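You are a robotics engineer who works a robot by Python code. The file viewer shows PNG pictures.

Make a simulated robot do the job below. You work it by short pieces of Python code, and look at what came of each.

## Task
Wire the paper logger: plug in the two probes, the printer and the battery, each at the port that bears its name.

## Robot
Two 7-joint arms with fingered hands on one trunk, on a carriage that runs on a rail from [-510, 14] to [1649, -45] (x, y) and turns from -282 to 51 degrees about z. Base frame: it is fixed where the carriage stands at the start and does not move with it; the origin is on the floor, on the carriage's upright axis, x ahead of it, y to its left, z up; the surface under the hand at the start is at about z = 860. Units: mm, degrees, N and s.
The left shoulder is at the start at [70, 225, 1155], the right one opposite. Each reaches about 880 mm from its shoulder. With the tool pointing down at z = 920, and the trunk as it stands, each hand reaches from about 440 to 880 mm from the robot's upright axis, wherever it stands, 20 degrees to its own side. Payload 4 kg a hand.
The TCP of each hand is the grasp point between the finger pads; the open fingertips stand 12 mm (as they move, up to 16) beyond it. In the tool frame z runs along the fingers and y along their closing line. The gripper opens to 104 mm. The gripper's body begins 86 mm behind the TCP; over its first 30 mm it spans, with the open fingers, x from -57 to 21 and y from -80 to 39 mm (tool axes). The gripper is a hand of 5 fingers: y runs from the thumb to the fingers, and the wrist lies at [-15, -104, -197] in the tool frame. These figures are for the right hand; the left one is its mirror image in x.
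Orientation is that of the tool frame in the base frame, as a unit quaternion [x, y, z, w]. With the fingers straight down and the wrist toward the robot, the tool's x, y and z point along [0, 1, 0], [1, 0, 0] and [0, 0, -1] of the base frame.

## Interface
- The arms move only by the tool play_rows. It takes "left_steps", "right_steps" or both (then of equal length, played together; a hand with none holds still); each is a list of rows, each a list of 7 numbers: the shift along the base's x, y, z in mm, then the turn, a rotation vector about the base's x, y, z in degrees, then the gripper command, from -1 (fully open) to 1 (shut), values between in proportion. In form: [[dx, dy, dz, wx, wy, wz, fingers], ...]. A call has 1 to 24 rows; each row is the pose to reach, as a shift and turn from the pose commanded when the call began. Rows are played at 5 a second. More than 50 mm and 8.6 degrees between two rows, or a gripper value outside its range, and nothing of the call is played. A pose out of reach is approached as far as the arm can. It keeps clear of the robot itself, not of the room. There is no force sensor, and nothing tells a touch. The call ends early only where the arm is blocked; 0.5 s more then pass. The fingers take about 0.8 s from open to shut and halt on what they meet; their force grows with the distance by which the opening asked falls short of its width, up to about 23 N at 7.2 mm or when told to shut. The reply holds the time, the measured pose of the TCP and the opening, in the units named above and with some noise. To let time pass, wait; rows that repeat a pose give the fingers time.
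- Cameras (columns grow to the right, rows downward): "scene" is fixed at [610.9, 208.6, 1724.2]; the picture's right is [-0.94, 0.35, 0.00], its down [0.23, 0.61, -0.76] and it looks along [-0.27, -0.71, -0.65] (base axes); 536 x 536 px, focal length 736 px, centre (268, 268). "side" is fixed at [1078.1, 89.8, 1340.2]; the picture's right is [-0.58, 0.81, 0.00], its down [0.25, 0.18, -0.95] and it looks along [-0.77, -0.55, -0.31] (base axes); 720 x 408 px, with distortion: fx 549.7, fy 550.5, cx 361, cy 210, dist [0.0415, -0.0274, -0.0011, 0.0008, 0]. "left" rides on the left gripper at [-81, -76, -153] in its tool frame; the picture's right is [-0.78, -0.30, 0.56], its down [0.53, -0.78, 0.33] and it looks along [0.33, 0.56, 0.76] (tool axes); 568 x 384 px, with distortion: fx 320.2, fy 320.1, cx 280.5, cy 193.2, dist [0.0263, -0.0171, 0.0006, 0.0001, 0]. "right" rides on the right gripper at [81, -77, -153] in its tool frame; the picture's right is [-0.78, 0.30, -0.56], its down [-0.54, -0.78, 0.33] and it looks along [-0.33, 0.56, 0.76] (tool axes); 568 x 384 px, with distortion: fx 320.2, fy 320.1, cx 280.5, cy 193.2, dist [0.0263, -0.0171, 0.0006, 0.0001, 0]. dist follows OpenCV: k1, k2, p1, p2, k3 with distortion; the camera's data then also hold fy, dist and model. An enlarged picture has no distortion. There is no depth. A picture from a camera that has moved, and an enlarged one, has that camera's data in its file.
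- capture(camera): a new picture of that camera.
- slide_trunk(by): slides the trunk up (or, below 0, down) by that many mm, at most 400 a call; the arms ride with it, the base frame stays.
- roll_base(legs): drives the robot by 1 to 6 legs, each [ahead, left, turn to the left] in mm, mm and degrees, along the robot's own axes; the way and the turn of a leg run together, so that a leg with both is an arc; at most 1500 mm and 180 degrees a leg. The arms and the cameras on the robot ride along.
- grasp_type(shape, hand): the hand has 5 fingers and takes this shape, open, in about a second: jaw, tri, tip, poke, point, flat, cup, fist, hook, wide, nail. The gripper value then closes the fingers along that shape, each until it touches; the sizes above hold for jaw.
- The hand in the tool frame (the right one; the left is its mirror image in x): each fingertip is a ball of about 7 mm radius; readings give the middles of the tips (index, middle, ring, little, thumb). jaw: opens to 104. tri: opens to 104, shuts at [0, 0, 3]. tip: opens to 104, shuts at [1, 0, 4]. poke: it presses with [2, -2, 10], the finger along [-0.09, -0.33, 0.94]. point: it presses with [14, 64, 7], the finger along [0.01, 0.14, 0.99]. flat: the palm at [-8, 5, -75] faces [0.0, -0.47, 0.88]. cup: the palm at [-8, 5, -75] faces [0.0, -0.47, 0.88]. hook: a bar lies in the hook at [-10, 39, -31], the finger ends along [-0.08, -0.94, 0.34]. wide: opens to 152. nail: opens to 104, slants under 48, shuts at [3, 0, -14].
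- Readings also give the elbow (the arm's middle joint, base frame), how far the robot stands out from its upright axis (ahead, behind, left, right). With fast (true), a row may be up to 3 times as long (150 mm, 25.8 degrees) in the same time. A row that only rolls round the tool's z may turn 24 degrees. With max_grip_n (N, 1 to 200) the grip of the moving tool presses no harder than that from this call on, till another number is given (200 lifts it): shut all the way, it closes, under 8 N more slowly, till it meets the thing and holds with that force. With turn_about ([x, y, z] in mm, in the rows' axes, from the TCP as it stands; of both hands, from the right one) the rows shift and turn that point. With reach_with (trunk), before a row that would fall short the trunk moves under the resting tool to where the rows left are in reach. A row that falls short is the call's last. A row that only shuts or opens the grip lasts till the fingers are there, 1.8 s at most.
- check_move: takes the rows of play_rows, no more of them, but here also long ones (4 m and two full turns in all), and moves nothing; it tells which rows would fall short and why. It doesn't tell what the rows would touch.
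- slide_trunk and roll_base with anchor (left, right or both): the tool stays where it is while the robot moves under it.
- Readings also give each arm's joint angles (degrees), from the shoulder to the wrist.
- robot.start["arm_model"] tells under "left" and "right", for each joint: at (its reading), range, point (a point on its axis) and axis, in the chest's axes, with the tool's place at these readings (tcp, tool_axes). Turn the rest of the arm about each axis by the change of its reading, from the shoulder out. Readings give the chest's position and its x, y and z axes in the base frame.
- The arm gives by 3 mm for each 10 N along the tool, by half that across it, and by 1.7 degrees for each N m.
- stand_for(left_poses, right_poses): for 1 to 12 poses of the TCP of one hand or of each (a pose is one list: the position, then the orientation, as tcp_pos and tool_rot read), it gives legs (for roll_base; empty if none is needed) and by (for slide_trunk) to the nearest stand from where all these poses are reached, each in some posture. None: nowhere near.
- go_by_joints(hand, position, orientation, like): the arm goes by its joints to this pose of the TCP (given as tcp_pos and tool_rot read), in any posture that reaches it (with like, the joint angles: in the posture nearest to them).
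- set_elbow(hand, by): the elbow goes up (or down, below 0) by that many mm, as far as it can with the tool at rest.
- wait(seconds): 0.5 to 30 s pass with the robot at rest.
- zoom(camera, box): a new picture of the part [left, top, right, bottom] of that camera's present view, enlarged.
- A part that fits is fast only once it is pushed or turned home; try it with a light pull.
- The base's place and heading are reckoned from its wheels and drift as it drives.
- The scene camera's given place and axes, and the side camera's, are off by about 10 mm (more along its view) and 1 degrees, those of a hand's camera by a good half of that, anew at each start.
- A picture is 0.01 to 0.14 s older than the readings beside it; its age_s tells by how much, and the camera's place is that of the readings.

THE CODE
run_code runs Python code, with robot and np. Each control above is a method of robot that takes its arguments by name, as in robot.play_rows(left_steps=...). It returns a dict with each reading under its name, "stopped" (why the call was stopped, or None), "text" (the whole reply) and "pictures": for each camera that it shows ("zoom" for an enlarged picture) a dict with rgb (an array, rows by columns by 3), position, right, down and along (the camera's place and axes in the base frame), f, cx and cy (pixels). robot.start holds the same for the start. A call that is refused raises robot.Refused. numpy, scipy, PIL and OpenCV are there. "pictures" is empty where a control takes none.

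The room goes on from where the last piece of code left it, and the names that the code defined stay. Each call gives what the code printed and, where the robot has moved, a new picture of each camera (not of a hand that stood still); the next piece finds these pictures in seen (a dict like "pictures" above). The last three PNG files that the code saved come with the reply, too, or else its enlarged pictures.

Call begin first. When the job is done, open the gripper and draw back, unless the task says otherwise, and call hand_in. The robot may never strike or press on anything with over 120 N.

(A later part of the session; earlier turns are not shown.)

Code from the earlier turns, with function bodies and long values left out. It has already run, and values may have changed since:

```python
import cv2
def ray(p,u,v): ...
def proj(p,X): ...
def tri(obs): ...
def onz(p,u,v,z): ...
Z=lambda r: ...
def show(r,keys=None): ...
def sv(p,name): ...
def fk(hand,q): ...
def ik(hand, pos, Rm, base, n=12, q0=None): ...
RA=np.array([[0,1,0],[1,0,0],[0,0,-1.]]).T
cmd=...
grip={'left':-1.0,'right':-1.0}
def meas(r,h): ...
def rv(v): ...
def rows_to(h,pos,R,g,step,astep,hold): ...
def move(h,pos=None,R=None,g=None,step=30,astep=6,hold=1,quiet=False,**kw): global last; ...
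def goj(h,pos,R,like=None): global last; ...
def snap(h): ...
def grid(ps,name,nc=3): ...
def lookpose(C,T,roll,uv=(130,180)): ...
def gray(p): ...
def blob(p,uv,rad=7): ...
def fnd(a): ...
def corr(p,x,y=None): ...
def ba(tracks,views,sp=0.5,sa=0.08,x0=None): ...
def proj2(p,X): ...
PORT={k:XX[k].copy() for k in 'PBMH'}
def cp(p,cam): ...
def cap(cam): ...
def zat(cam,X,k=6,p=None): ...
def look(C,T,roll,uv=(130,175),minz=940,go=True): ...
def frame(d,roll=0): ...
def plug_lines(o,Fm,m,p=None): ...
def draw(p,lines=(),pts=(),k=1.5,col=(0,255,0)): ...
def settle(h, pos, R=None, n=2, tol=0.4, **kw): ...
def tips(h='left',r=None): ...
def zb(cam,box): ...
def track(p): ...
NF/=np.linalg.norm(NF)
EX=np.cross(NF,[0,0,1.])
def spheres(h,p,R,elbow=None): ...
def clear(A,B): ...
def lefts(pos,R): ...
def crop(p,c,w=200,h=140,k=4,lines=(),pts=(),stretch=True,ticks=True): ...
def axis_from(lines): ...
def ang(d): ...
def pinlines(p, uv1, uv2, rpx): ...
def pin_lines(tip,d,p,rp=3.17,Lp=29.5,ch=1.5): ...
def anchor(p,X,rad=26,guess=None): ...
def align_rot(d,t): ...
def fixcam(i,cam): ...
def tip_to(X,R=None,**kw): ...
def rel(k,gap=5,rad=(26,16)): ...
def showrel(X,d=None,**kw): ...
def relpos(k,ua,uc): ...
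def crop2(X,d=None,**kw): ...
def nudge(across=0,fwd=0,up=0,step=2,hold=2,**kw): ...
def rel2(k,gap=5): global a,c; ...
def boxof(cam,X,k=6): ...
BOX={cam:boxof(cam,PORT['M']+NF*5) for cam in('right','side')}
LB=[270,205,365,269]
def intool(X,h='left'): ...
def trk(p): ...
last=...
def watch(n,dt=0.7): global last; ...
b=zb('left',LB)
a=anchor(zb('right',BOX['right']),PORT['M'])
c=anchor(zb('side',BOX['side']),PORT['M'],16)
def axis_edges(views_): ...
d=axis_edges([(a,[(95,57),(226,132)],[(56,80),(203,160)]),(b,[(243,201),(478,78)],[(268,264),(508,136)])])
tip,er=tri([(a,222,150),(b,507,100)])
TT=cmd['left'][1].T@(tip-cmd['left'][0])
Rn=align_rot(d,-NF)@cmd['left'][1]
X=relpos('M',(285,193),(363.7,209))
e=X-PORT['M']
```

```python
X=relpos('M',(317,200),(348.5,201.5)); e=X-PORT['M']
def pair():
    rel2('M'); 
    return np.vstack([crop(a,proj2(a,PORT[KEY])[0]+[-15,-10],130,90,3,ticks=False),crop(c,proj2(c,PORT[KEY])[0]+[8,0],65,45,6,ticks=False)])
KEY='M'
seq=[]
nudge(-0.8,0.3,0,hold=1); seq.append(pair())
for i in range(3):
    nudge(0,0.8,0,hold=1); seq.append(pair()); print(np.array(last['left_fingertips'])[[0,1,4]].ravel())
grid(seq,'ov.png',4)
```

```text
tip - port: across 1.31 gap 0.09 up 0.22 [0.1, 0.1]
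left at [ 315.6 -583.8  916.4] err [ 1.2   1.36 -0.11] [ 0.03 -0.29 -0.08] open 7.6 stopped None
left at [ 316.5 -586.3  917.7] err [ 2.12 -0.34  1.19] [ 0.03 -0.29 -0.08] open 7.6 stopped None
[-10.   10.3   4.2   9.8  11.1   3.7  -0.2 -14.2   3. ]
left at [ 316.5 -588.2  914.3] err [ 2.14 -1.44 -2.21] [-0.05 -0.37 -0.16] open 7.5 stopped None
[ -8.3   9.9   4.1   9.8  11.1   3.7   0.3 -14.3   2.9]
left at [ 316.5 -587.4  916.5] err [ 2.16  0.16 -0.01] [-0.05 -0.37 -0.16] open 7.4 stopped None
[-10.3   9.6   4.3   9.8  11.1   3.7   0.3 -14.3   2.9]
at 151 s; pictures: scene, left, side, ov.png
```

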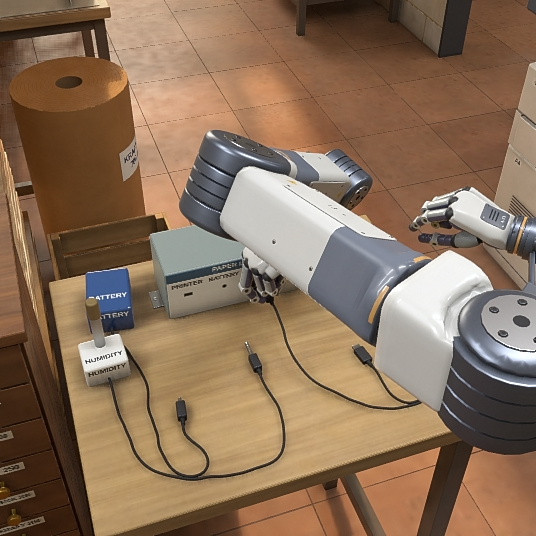

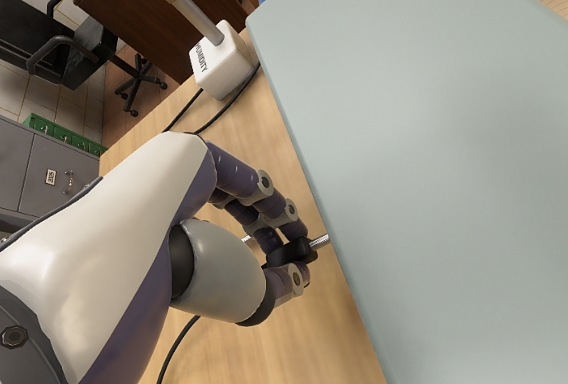

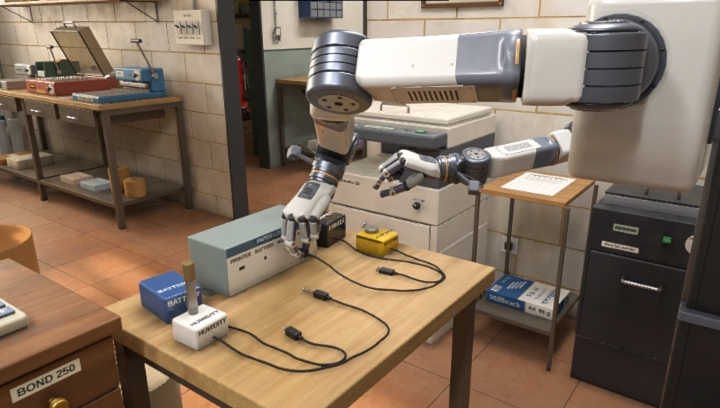

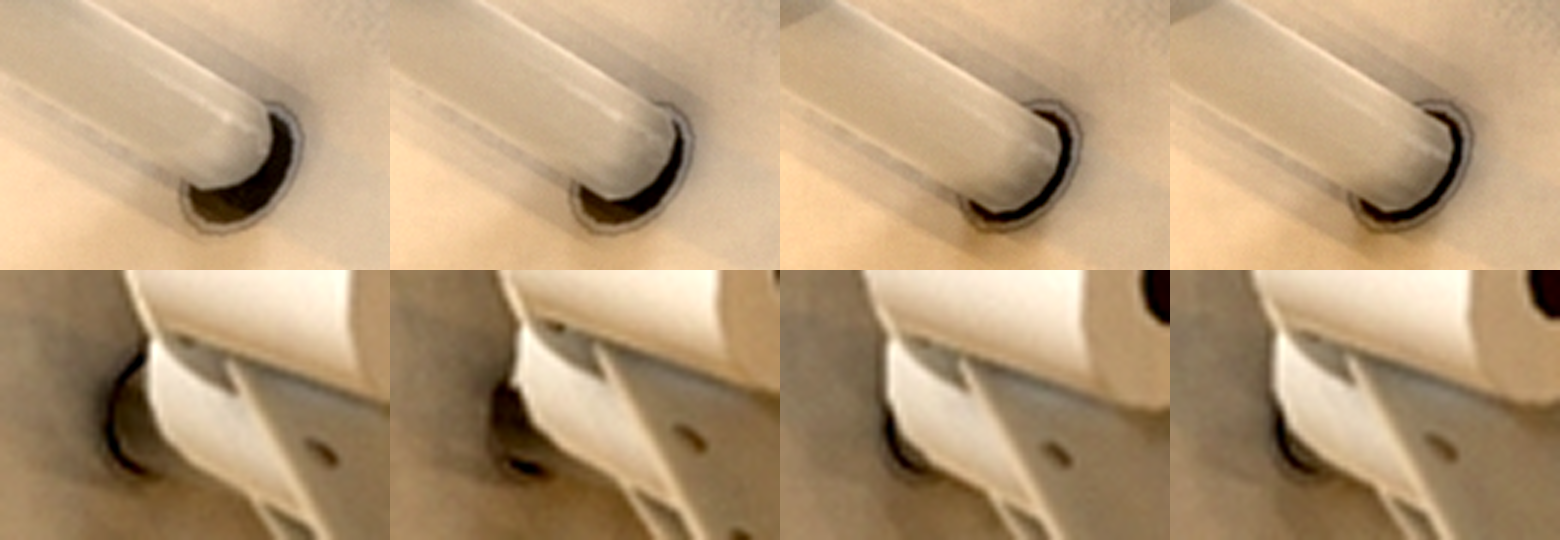

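```python
seq=[]; seq2=[]
for i in range(4):
    nudge(0.1,2,0,step=1,hold=1); rel2('M'); seq.append(a); seq2.append(zb('left',[240,200,335,264])); print(np.array(last['left_fingertips'])[[0,1,4]].ravel())
grid([cv2.resize(np.asarray(p['rgb']),None,fx=.75,fy=.75,interpolation=cv2.INTER_AREA) for p in seq+seq2],'ov.png',4)
```

```text
left at [ 315.5 -590.8  916.6] err [ 1.11 -1.24  0.09] [-0.05 -0.37 -0.16] open 7.4 stopped None
[-10.3   9.6   4.3   9.8  11.1   3.7   0.3 -14.3   2.9]
left at [ 315.3 -590.8  917.4] err [0.87 0.77 0.89] [-0.05 -0.37 -0.16] open 7.4 stopped None
[ -8.3   9.7   3.7   9.8  11.1   3.7   0.3 -14.3   2.9]
left at [ 315.1 -593.6  917. ] err [ 0.62 -0.03  0.49] [-0.05 -0.37 -0.16] open 7.4 stopped None
[ -8.3   9.7   3.7   9.8  11.1   3.7   0.3 -14.3   2.9]
left at [ 313.5 -594.8  916.4] err [-1.02  0.77 -0.11] [ 0.03 -0.29 -0.24] open 7.6 stopped None
[ -8.3   9.7   3.7   9.8  11.1   3.7   0.3 -14.3   2.9]
at 154 s; pictures: scene, left, side, ov.png
```

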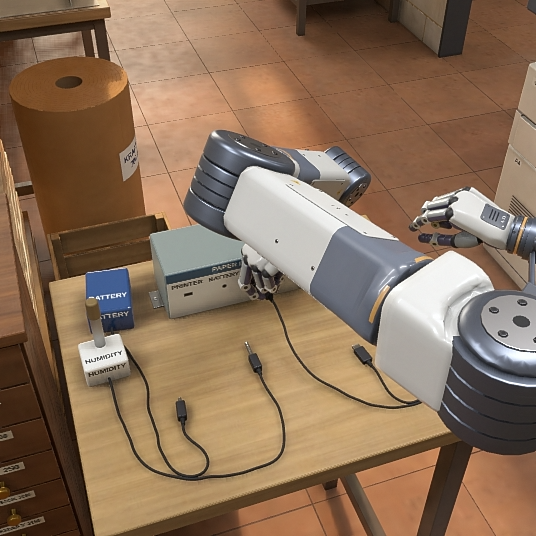

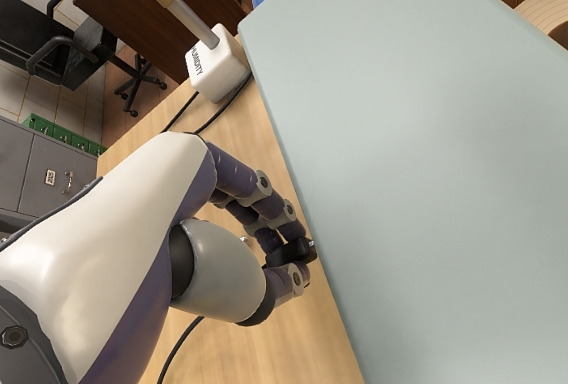

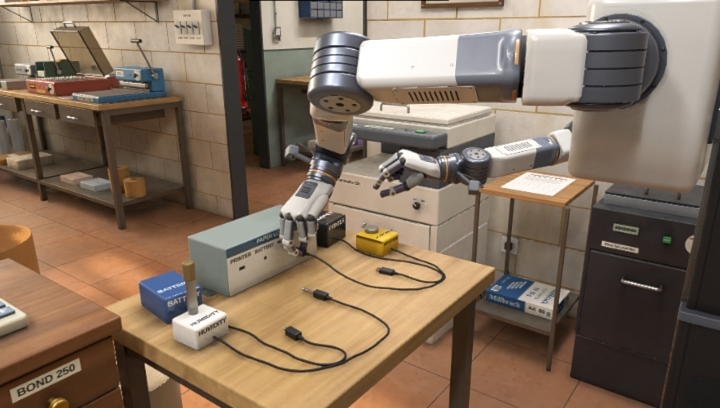

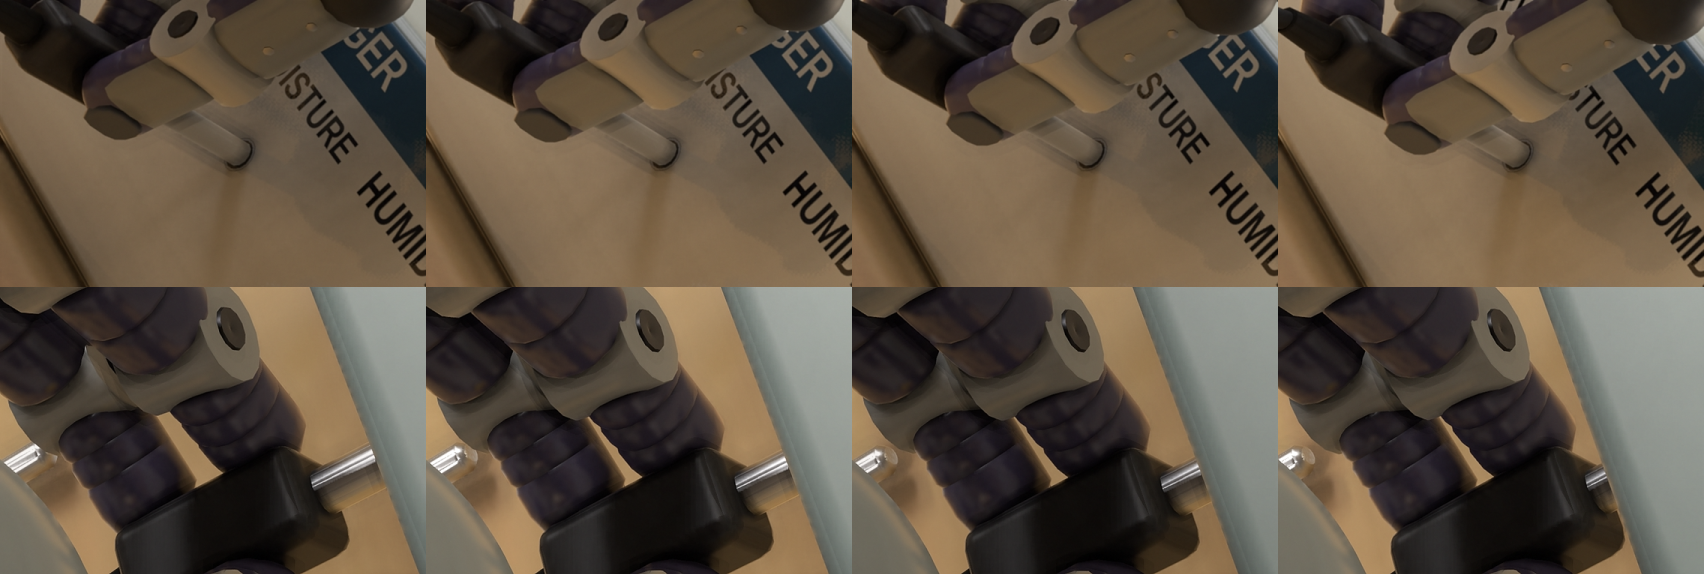

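```python
seq=[]; seq2=[]
for i in range(4):
    nudge(0.05,2.6,0,step=1.3,hold=1); rel2('M'); seq.append(a); seq2.append(zb('left',[240,200,335,264])); print(np.array(last['left_fingertips'])[[0,1,4]].ravel())
grid([cv2.resize(np.asarray(p['rgb']),None,fx=.75,fy=.75,interpolation=cv2.INTER_AREA) for p in seq+seq2],'ov.png',4)
sv(c,'c.png')
```

```text
left at [ 315.3 -596.3  914.8] err [ 0.8   1.87 -1.71] [ 0.2  -0.28 -0.24] open 7.6 stopped None
[ -8.3   9.7   3.7   9.8  11.1   3.7   0.3 -14.3   2.9]
left at [ 315.3 -599.3  916.6] err [0.82 1.47 0.09] [ 0.2  -0.28 -0.24] open 7.4 stopped None
[ -9.8   9.3   4.2   9.8  11.1   3.7   0.3 -14.3   2.9]
left at [ 314.6 -600.   916.5] err [ 0.14  3.37 -0.01] [ 0.36 -0.28 -0.24] open 7.3 stopped None
[ -9.8   9.3   4.2   9.8  11.1   3.7   0.3 -14.3   2.9]
left at [ 314.5 -602.3  916.6] err [0.06 3.67 0.09] [ 0.2  -0.28 -0.24] open 6.9 stopped None
[ -9.8   9.3   4.2  10.6  11.3   3.5   0.3 -14.3   2.9]
at 158 s; pictures: scene, left, side, ov.png, c.png
```

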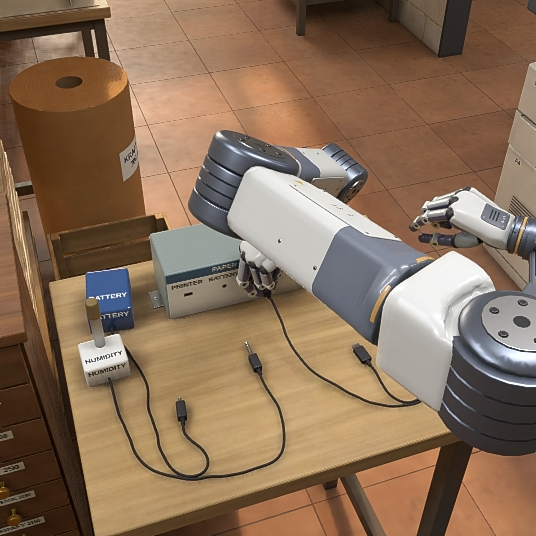

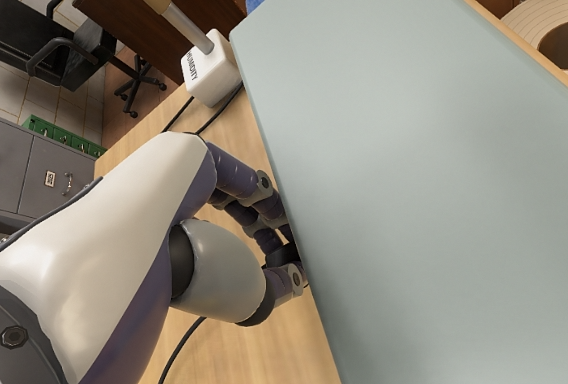

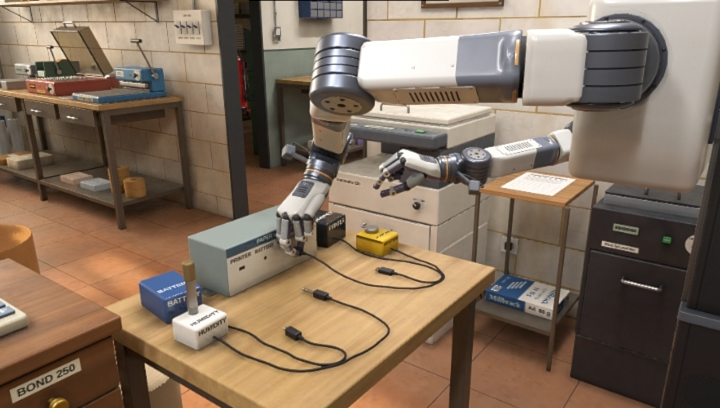

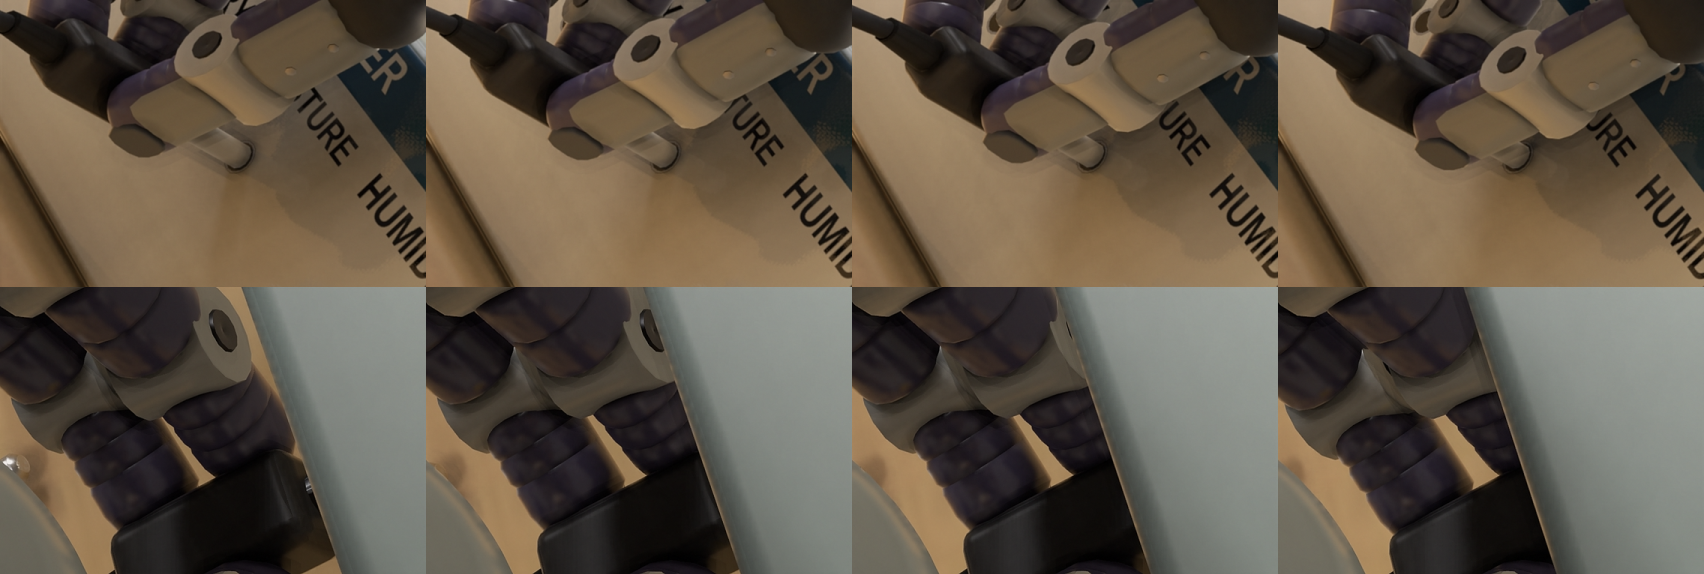

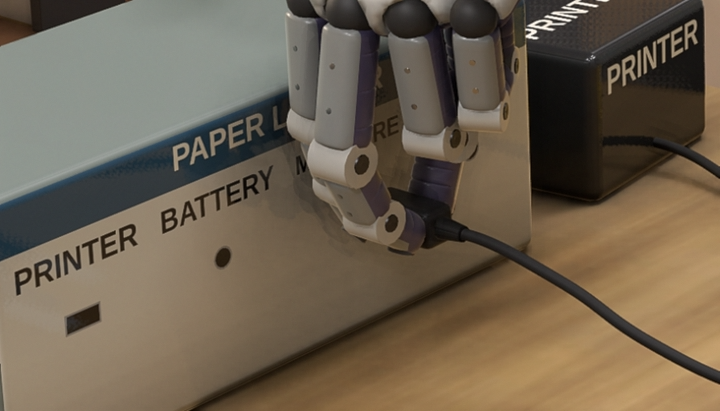

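```python
nudge(0,-1.0,0,hold=1)
move('left',g=0.5,hold=3)
nudge(0,-8,0,step=4,hold=0,quiet=True)
nudge(0,-12,55,step=12,hold=1)
rel2('M'); a1,c1=a,c
r=robot.grasp_type(shape='tip',hand='left'); last=r; grip['left']=-1
show(r,['left_tcp','left_fingertips'])
grid([a1,c1],'ov.png',2)
```

```text
left at [ 314.5 -602.   916.5] err [ 0.03  2.97 -0.01] [ 0.2  -0.28 -0.24] open 6.9 stopped None
left at [ 315.1 -604.   915.3] err [ 0.63  0.97 -1.21] [ 0.03 -0.29 -0.24] open 24.5 stopped None
left at [ 314.7 -585.2  972.5] err [-0.31 -0.22  0.99] [-0.13 -0.29 -0.16] open 24.5 stopped None
left_tcp_pos [314.8, -585.1, 972.5]
left_fingertips [[-1.3, 54.8, 2.6], [8.9, -3.8, -44.6], [25.5, -7.2, -55.3], [36.4, -7.8, -62.0], [0.4, -59.0, 1.3]]
at 165 s; pictures: scene, left, side, ov.png
```

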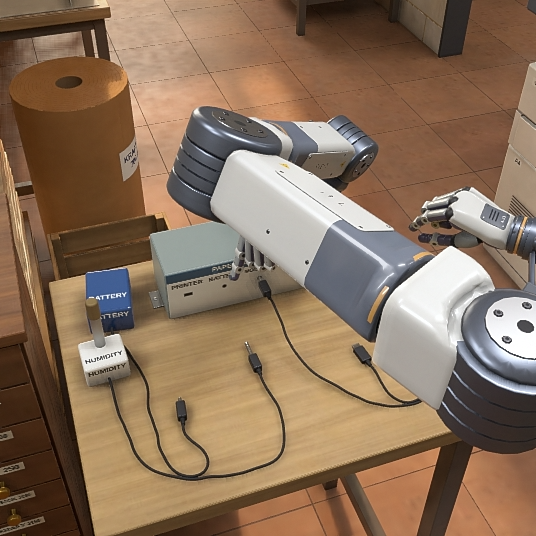

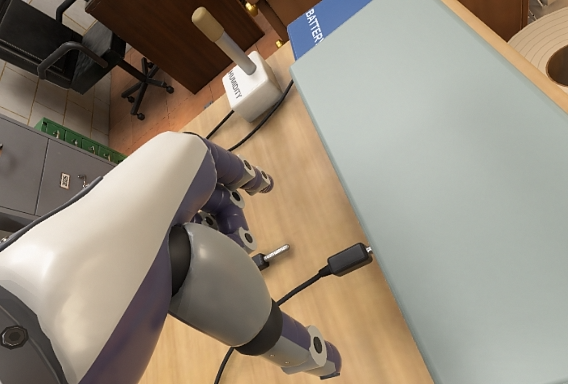

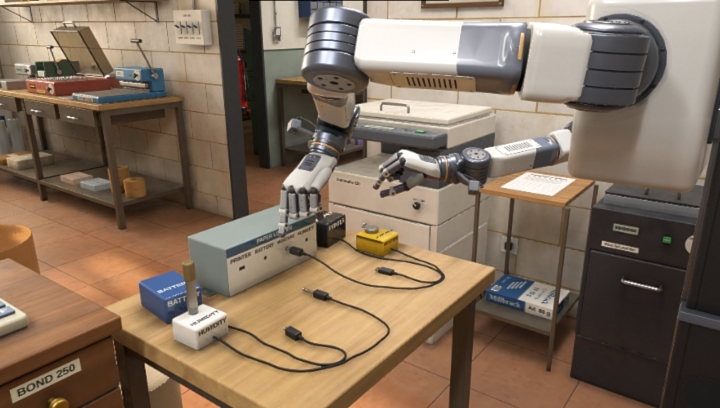

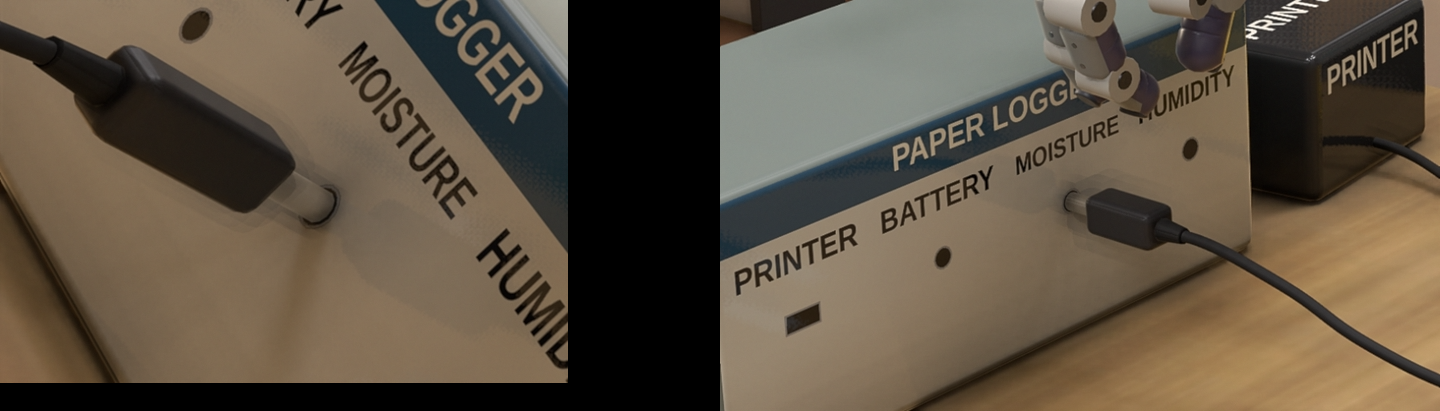

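```python
X=relpos('M',(46,52),(463,235)); gap=(X-PORT['M'])@NF-39.8; print('gap',gap)
RT=rv([0,0,-1.55])@rv([-10,0,0])@RA
def pinch_pose(k,gap,back=20.5,R=None):
    R=RT if R is None else R
    return PORT[k]+NF*(gap+back)-R@np.array([0,0,3.4])
g=pinch_pose('M',gap); print(g)
move('left',g+[0,0,45],RT,g=0.45,hold=3,max_grip_n=200)
move('left',g,step=8,hold=2)
rel2('M'); b=zb('left',[200,160,390,288]); grid([a,c,b],'ov.png',2)
```

```text
tip - port: across 0.02 gap 51.13 up 0.04 [0.3, 0.3]
gap 11.33136561055045
[ 313.7  -594.91  912.74]
left at [ 312.7 -592.6  959. ] err [-1.    2.31  1.26] [-0.06 -0.13  0.02] open 27.8 stopped None
left at [ 313.7 -593.7  911. ] err [-0.    1.21 -1.74] [-0.06 -0.13  0.02] open 27.2 stopped None
at 170 s; pictures: scene, left, side, ov.png
```

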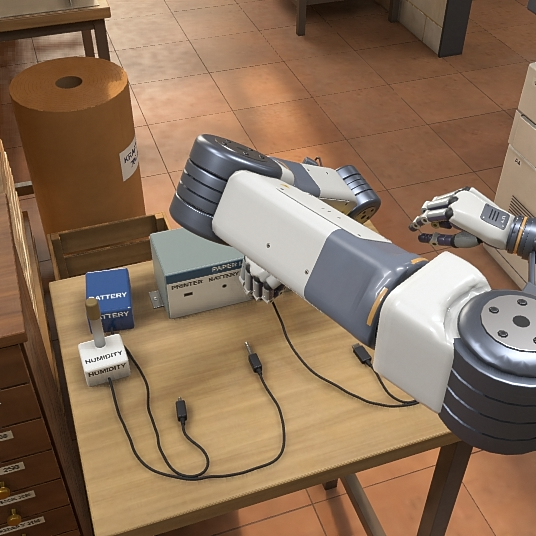

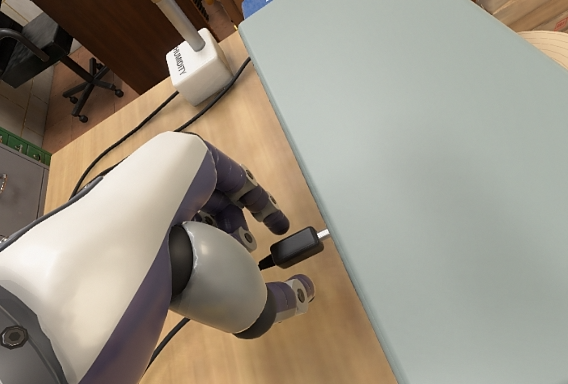

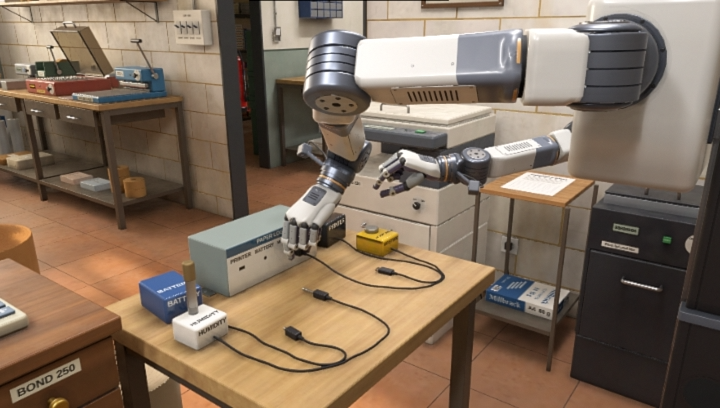

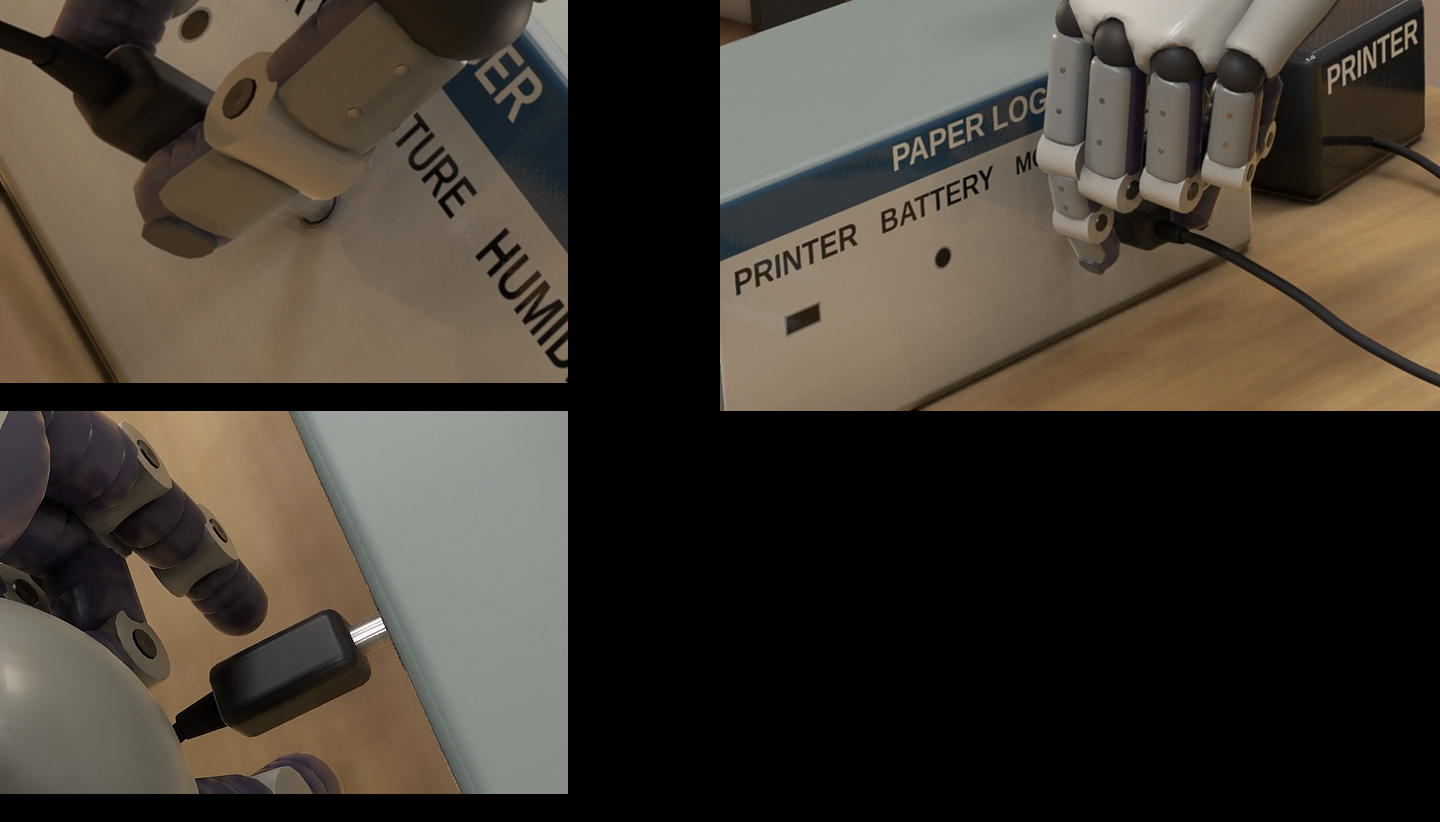

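```python
zr=last['left_tcp_pos'][2]-cmd['left'][0][2]
print('pin base in tool',intool(onz(b,357,226,909.4+zr)),'collar',intool(onz(b,179,318,909.4+zr)))
def mk_tracker(p,uv,w=(10,16,11,11)):
    g=gray(p); u,v=int(uv[0]),int(uv[1]); T=g[v-w[2]:v+w[3],u-w[0]:u+w[1]].copy()
    def f(q,rng=70):
        G=gray(q); x0=max(u-w[0]-rng,0); y0=max(v-w[2]-rng,0); G=G[y0:v+w[3]+rng,x0:u+w[1]+rng]
        m=cv2.matchTemplate(G,T,cv2.TM_SQDIFF_NORMED); s,_,l,_=cv2.minMaxLoc(m); x,y=l
        dx=dy=0
        if 0<x<m.shape[1]-1: dx=0.5*(m[y,x-1]-m[y,x+1])/(m[y,x-1]-2*m[y,x]+m[y,x+1])
        if 0<y<m.shape[0]-1: dy=0.5*(m[y-1,x]-m[y+1,x])/(m[y-1,x]-2*m[y,x]+m[y+1,x])
        return np.array([x+x0+w[0]+dx+uv[0]-u,y+y0+w[2]+dy+uv[1]-v]),s
    return f
def gap_from(p,uv,k,Lc=39.8):
    o,dd=ray(p,*uv); A=np.c_[NF,-dd]; s=np.linalg.lstsq(A,o-PORT[k],rcond=None)[0]; return s[0]-Lc
tc=mk_tracker(c,(463,235))
def status():
    rel2(KEY); uv,s=tc(c); ft=np.array(last['left_fingertips'])
    print('   gap %.2f (match %.3f)'%(gap_from(c,uv,KEY,LC),s),'index',ft[0],'thumb',ft[4])
LC=39.8
nudge(0,2,0,hold=1); status()
move('left',g=1.0,hold=4,max_grip_n=200); status()
seq=[]
for i in range(5):
    nudge(0,2,0,step=1,hold=1); status(); seq.append(a)
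grid(seq[1::2]+[seq[-1],c],'ov.png',2)
```

```text
pin base in tool [-20.45  -0.88   7.01] collar [19.98 -1.46 -0.16]
left at [ 313.5 -596.6  911.8] err [-0.15  0.31 -0.94] [-0.06 -0.13  0.02] open 27.2 stopped None
   gap 10.95 (match 0.056) index [ 0.  21.3  3.7] thumb [  0.  -21.5   3.4]
left at [ 313.3 -596.5  911.7] err [-0.35  0.41 -1.04] [-0.15 -0.03  0.25] open 6.9 stopped None
   gap 11.02 (match 0.294) index [-0.4 10.3  4.2] thumb [  0.1 -11.5   2.7]
left at [ 313.2 -596.9  912.3] err [-0.4   2.01 -0.44] [-0.07  0.05  0.24] open 6.9 stopped None
   gap 10.19 (match 0.280) index [-0.4 10.3  4.2] thumb [  0.1 -11.5   2.7]
left at [ 314.3 -599.8  913. ] err [0.76 1.11 0.26] [ 0.1  -0.12  0.18] open 6.8 stopped None
   gap 9.83 (match 0.267) index [-1.2 11.4  3.9] thumb [  1.5 -11.7   2.7]
left at [ 312.8 -598.3  912.6] err [-0.69  4.61 -0.14] [ 0.1  -0.12  0.18] open 6.9 stopped None
   gap 9.43 (match 0.286) index [-1.2 11.4  3.9] thumb [  1.2 -11.6   3.4]
left at [ 312.6 -600.7  912.9] err [-0.83  4.21  0.16] [ 0.26 -0.12  0.18] open 7.0 stopped None
   gap 8.98 (match 0.275) index [-1.2 11.4  3.9] thumb [  1.2 -11.6   3.4]
left at [ 313.  -601.3  912.4] err [-0.38  5.61 -0.34] [ 0.26 -0.12  0.18] open 7.0 stopped None
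   gap 5.91 (match 0.269) index [-1.2 11.4  3.9] thumb [  1.2 -11.6   3.4]
at 178 s; pictures: scene, left, side, ov.png
```

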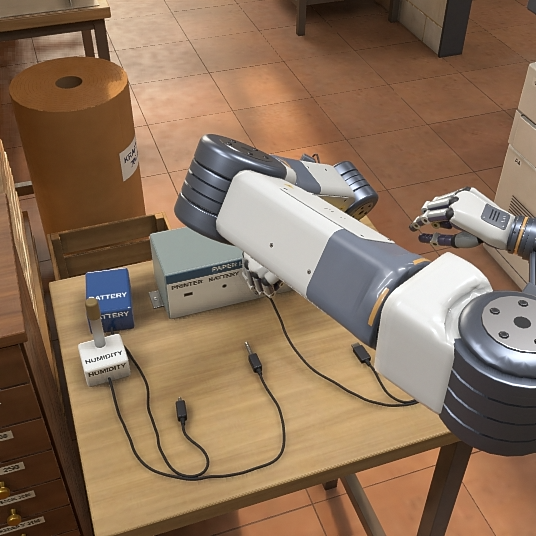

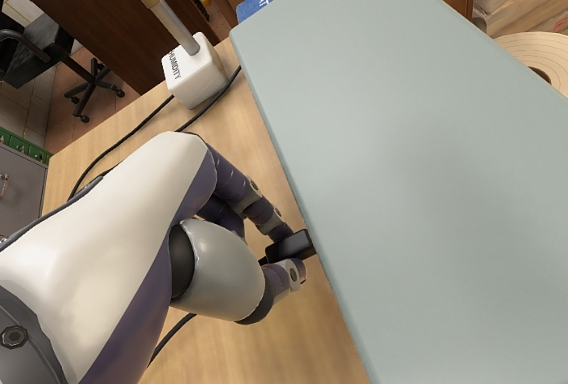

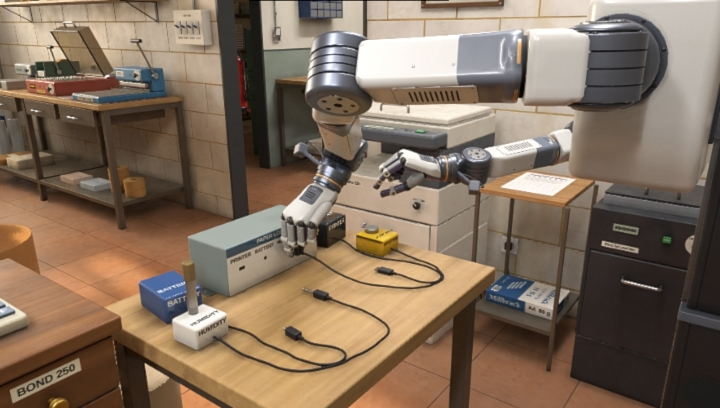

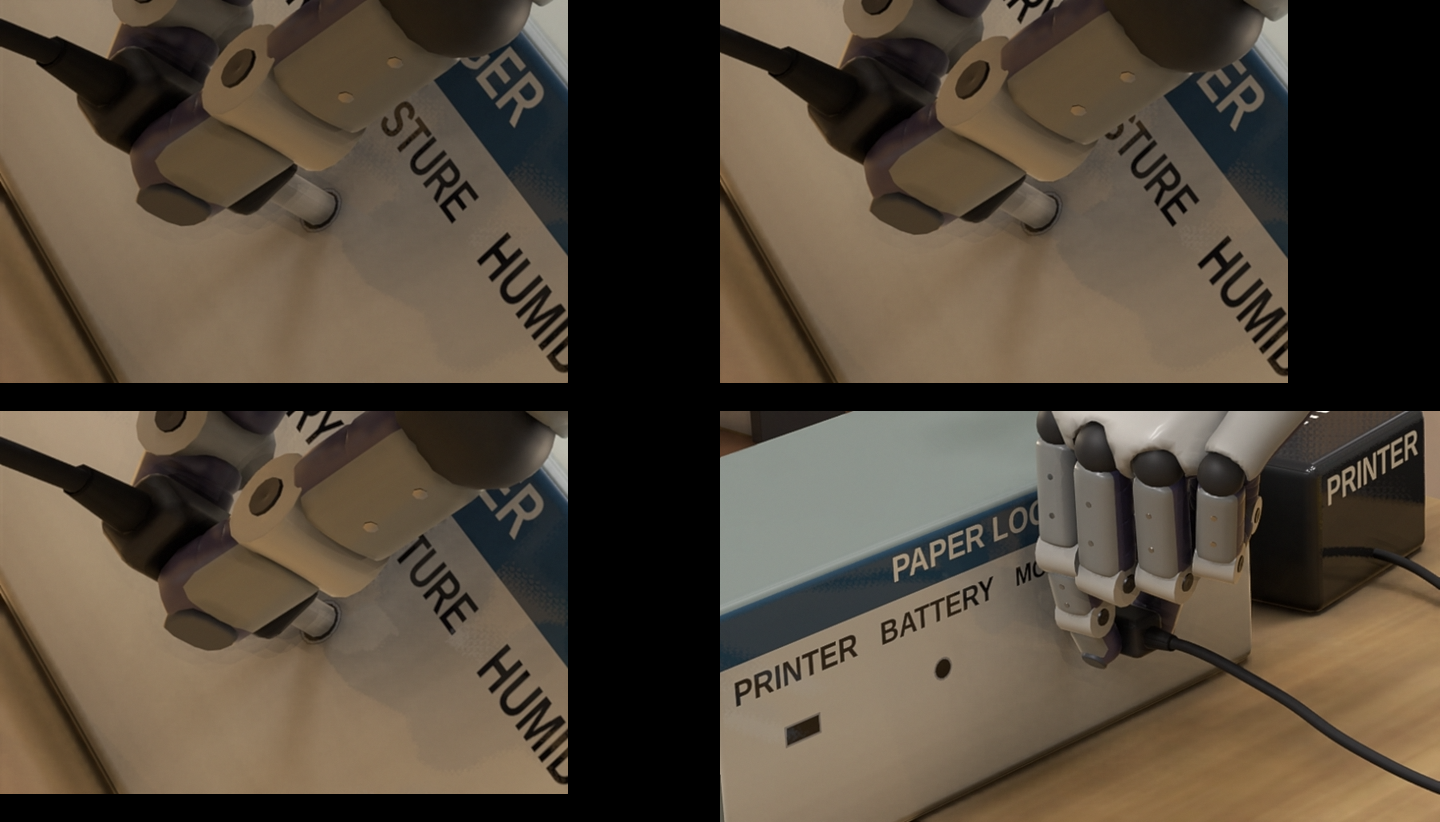

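```python
seq=[]
for i in range(4):
    nudge(0,2,0,step=1,hold=1); status(); seq.append(a)
grid(seq+[c],'ov.png',2)
```

```text
left at [ 312.4 -604.4  911.4] err [-0.93  4.51 -1.34] [ 0.26 -0.14  0.02] open 7.0 stopped None
   gap 4.08 (match 0.260) index [-1.2 11.4  3.9] thumb [  0.7 -10.8   3. ]
left at [ 312.4 -605.6  911.4] err [-0.87  5.31 -1.34] [ 0.26 -0.14  0.02] open 7.0 stopped None
   gap 2.17 (match 0.251) index [-1.2 11.4  3.9] thumb [  0.7 -10.8   3. ]
left at [ 312.4 -607.9  912.4] err [-0.82  5.01 -0.34] [ 0.26 -0.14  0.02] open 6.9 stopped None
   gap 0.35 (match 0.268) index [-1.2 11.4  3.9] thumb [  0.7 -10.8   3. ]
left at [ 313.3 -609.   911.3] err [ 0.14  5.91 -1.44] [ 0.26 -0.14  0.02] open 6.9 stopped None
   gap -0.98 (match 0.247) index [-1.2 11.4  3.9] thumb [  0.7 -10.8   3. ]
at 182 s; pictures: scene, left, side, ov.png
```

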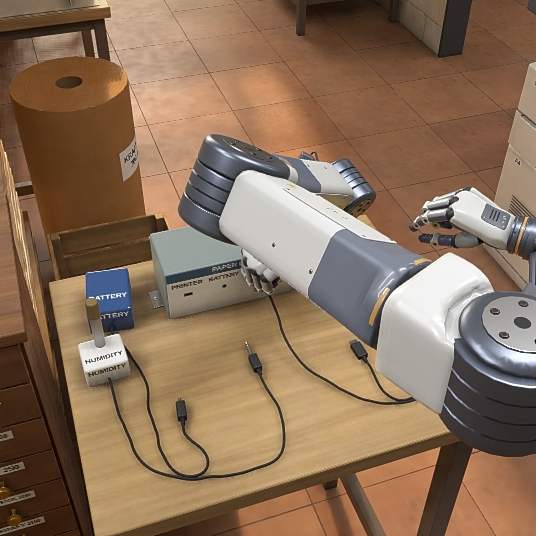

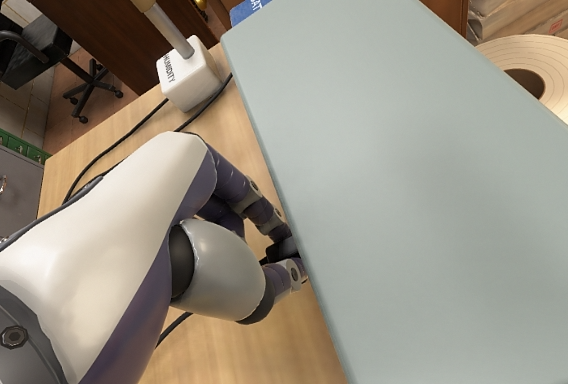

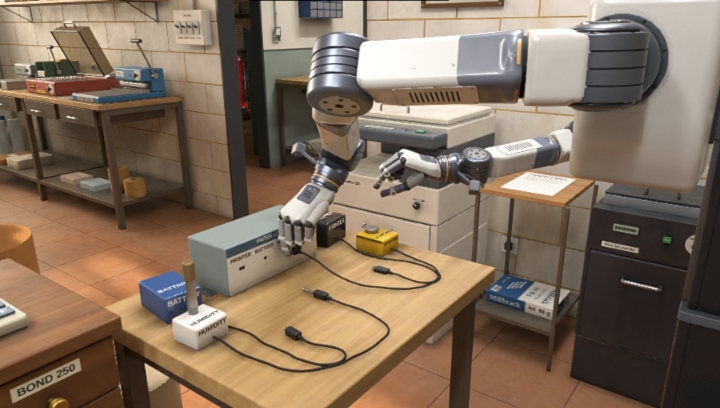

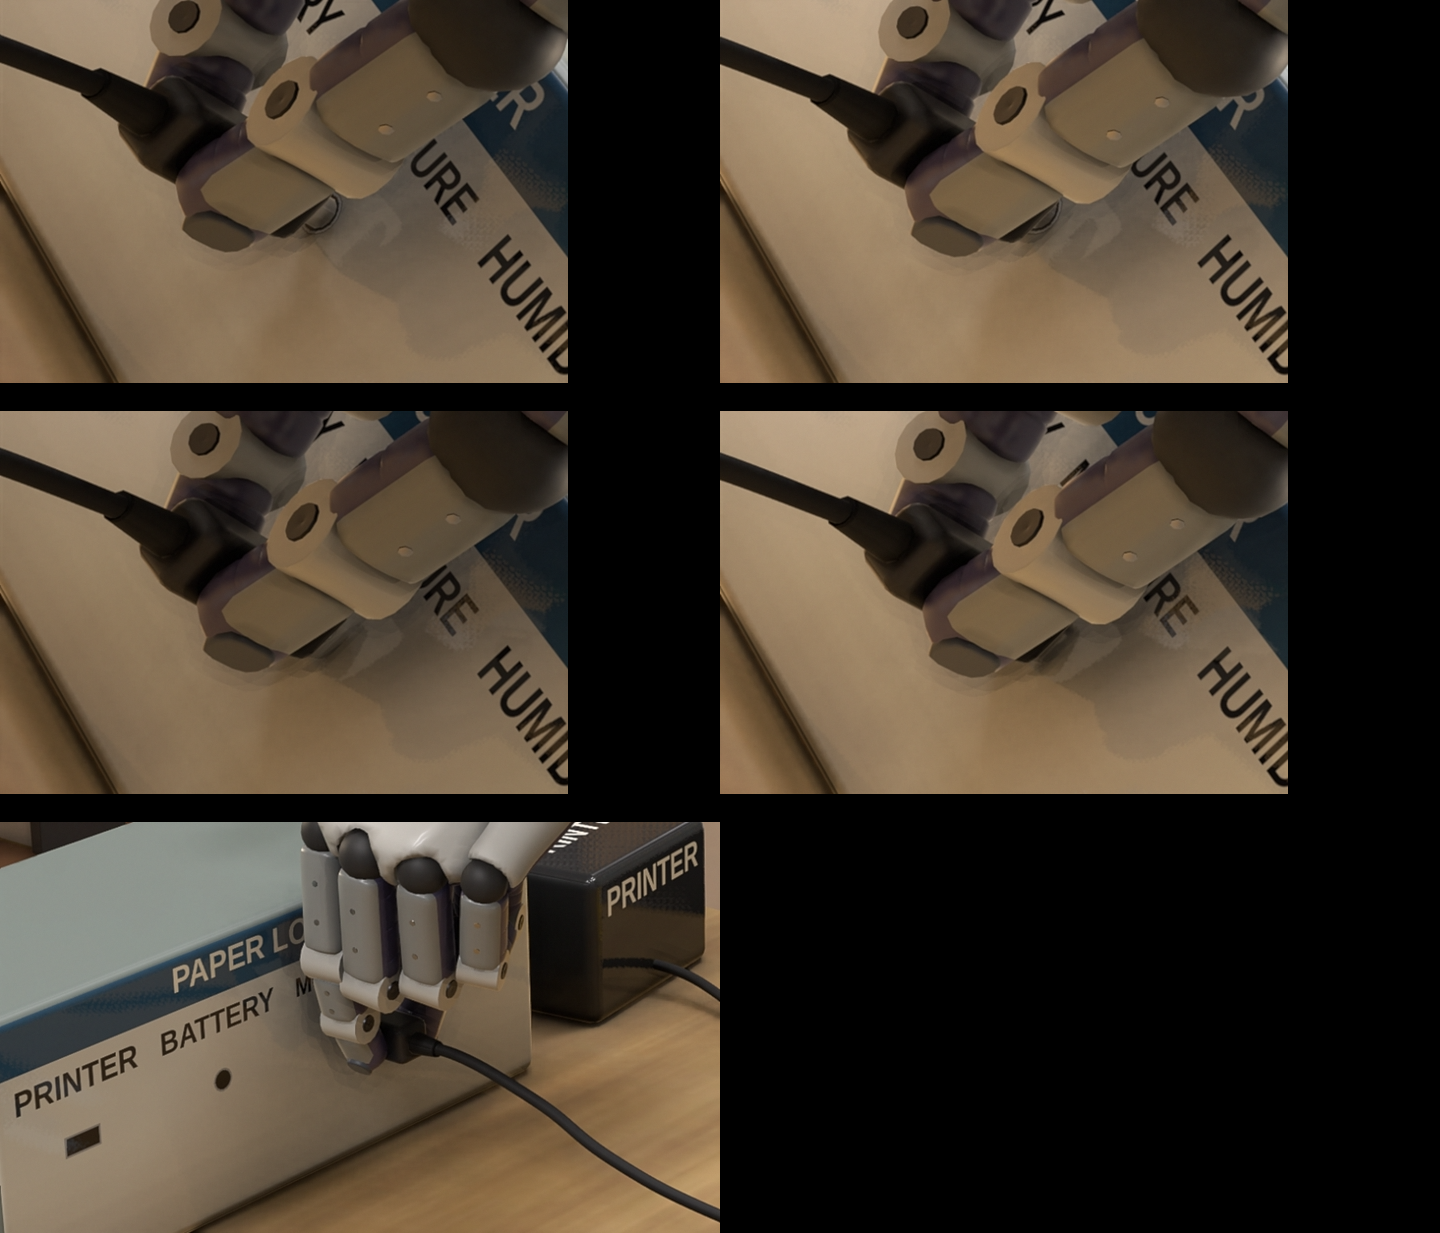

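```python
for i in range(3):
    nudge(0,1.7,0,step=1,hold=1); status()
grid([a,c],'ov.png',2)
```

```text
left at [ 313.4 -609.5  911.2] err [ 0.28  7.1  -1.54] [ 0.26 -0.11  0.34] open 6.9 stopped None
   gap -1.05 (match 0.270) index [-1.2 11.4  3.9] thumb [  0.7 -10.8   3. ]
left at [ 313.4 -610.4  912.1] err [ 0.33  7.9  -0.64] [ 0.26 -0.11  0.34] open 6.9 stopped None
   gap -1.08 (match 0.276) index [-1.2 11.4  3.9] thumb [  1.2 -11.1   2.8]
left at [ 312.2 -612.7  912.3] err [-0.83  7.3  -0.44] [ 0.34 -0.03  0.33] open 7.0 stopped None
   gap -1.14 (match 0.282) index [-1.2 11.4  3.9] thumb [  3.8 -11.7   1.9]
at 184 s; pictures: scene, side, ov.png
```

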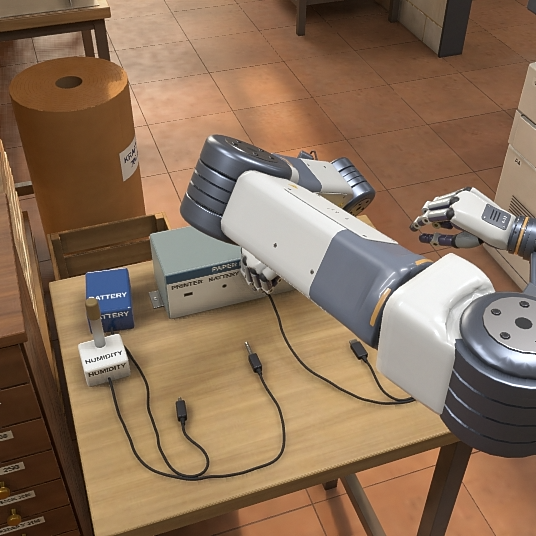

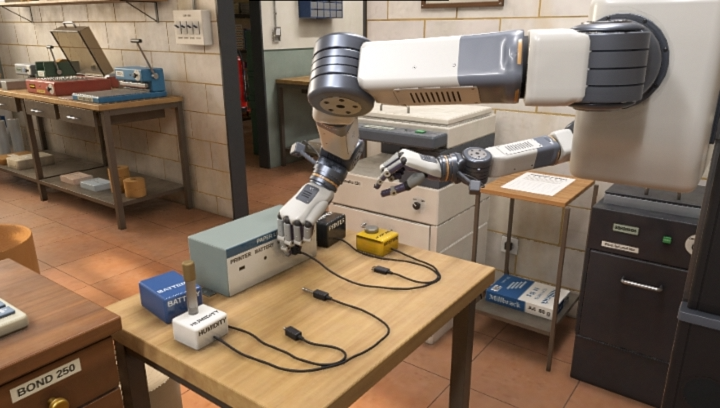

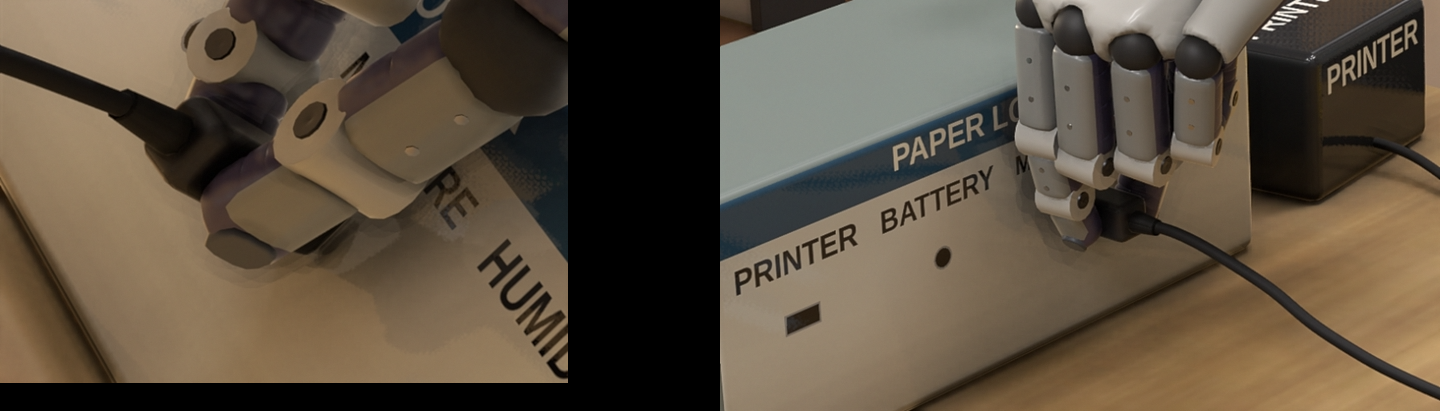

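```python
nudge(0,-10.5,0,step=2,hold=1); status()
nudge(0,-2.5,0,step=1,hold=1); status()
nudge(0,2.5,0,step=1.5,hold=1); status()
move('left',g=0.45,hold=3)
nudge(0,-6,30,step=8,hold=0,quiet=True)
nudge(0,-40,40,step=15,hold=1); status()
grid([a,c],'ov.png',2)
```

```text
left at [ 312.  -609.6  913.5] err [-1.31 -0.09  0.76] [ 0.02 -0.04  0.17] open 7.0 stopped None
   gap -1.09 (match 0.248) index [-1.2 11.4  3.9] thumb [  0.8 -11.    3. ]
left at [ 311.6 -610.1  912.7] err [-1.78 -3.09 -0.04] [-0.22  0.04  0.16] open 7.4 stopped None
   gap -1.64 (match 0.266) index [-1.2 11.4  3.9] thumb [ -0.3 -11.5   3.1]
left at [ 311.7 -610.4  912.5] err [-1.61 -0.89 -0.24] [-0.06  0.04  0.16] open 7.4 stopped None
   gap -1.72 (match 0.272) index [-1.2 11.4  3.9] thumb [ -0.3 -11.5   3.1]
left at [ 311.8 -610.1  912.7] err [-1.51 -0.59 -0.04] [-0.06 -0.12  0.18] open 28.5 stopped None
left at [ 314.5 -563.9  982.1] err [-0.05 -0.38 -0.64] [-0.22  0.04  0.16] open 28.5 stopped None
   gap -8.85 (match 0.420) index [ 0.3 22.5  4.3] thumb [  0.7 -22.7   3.7]
at 191 s; pictures: scene, left, side, ov.png
```

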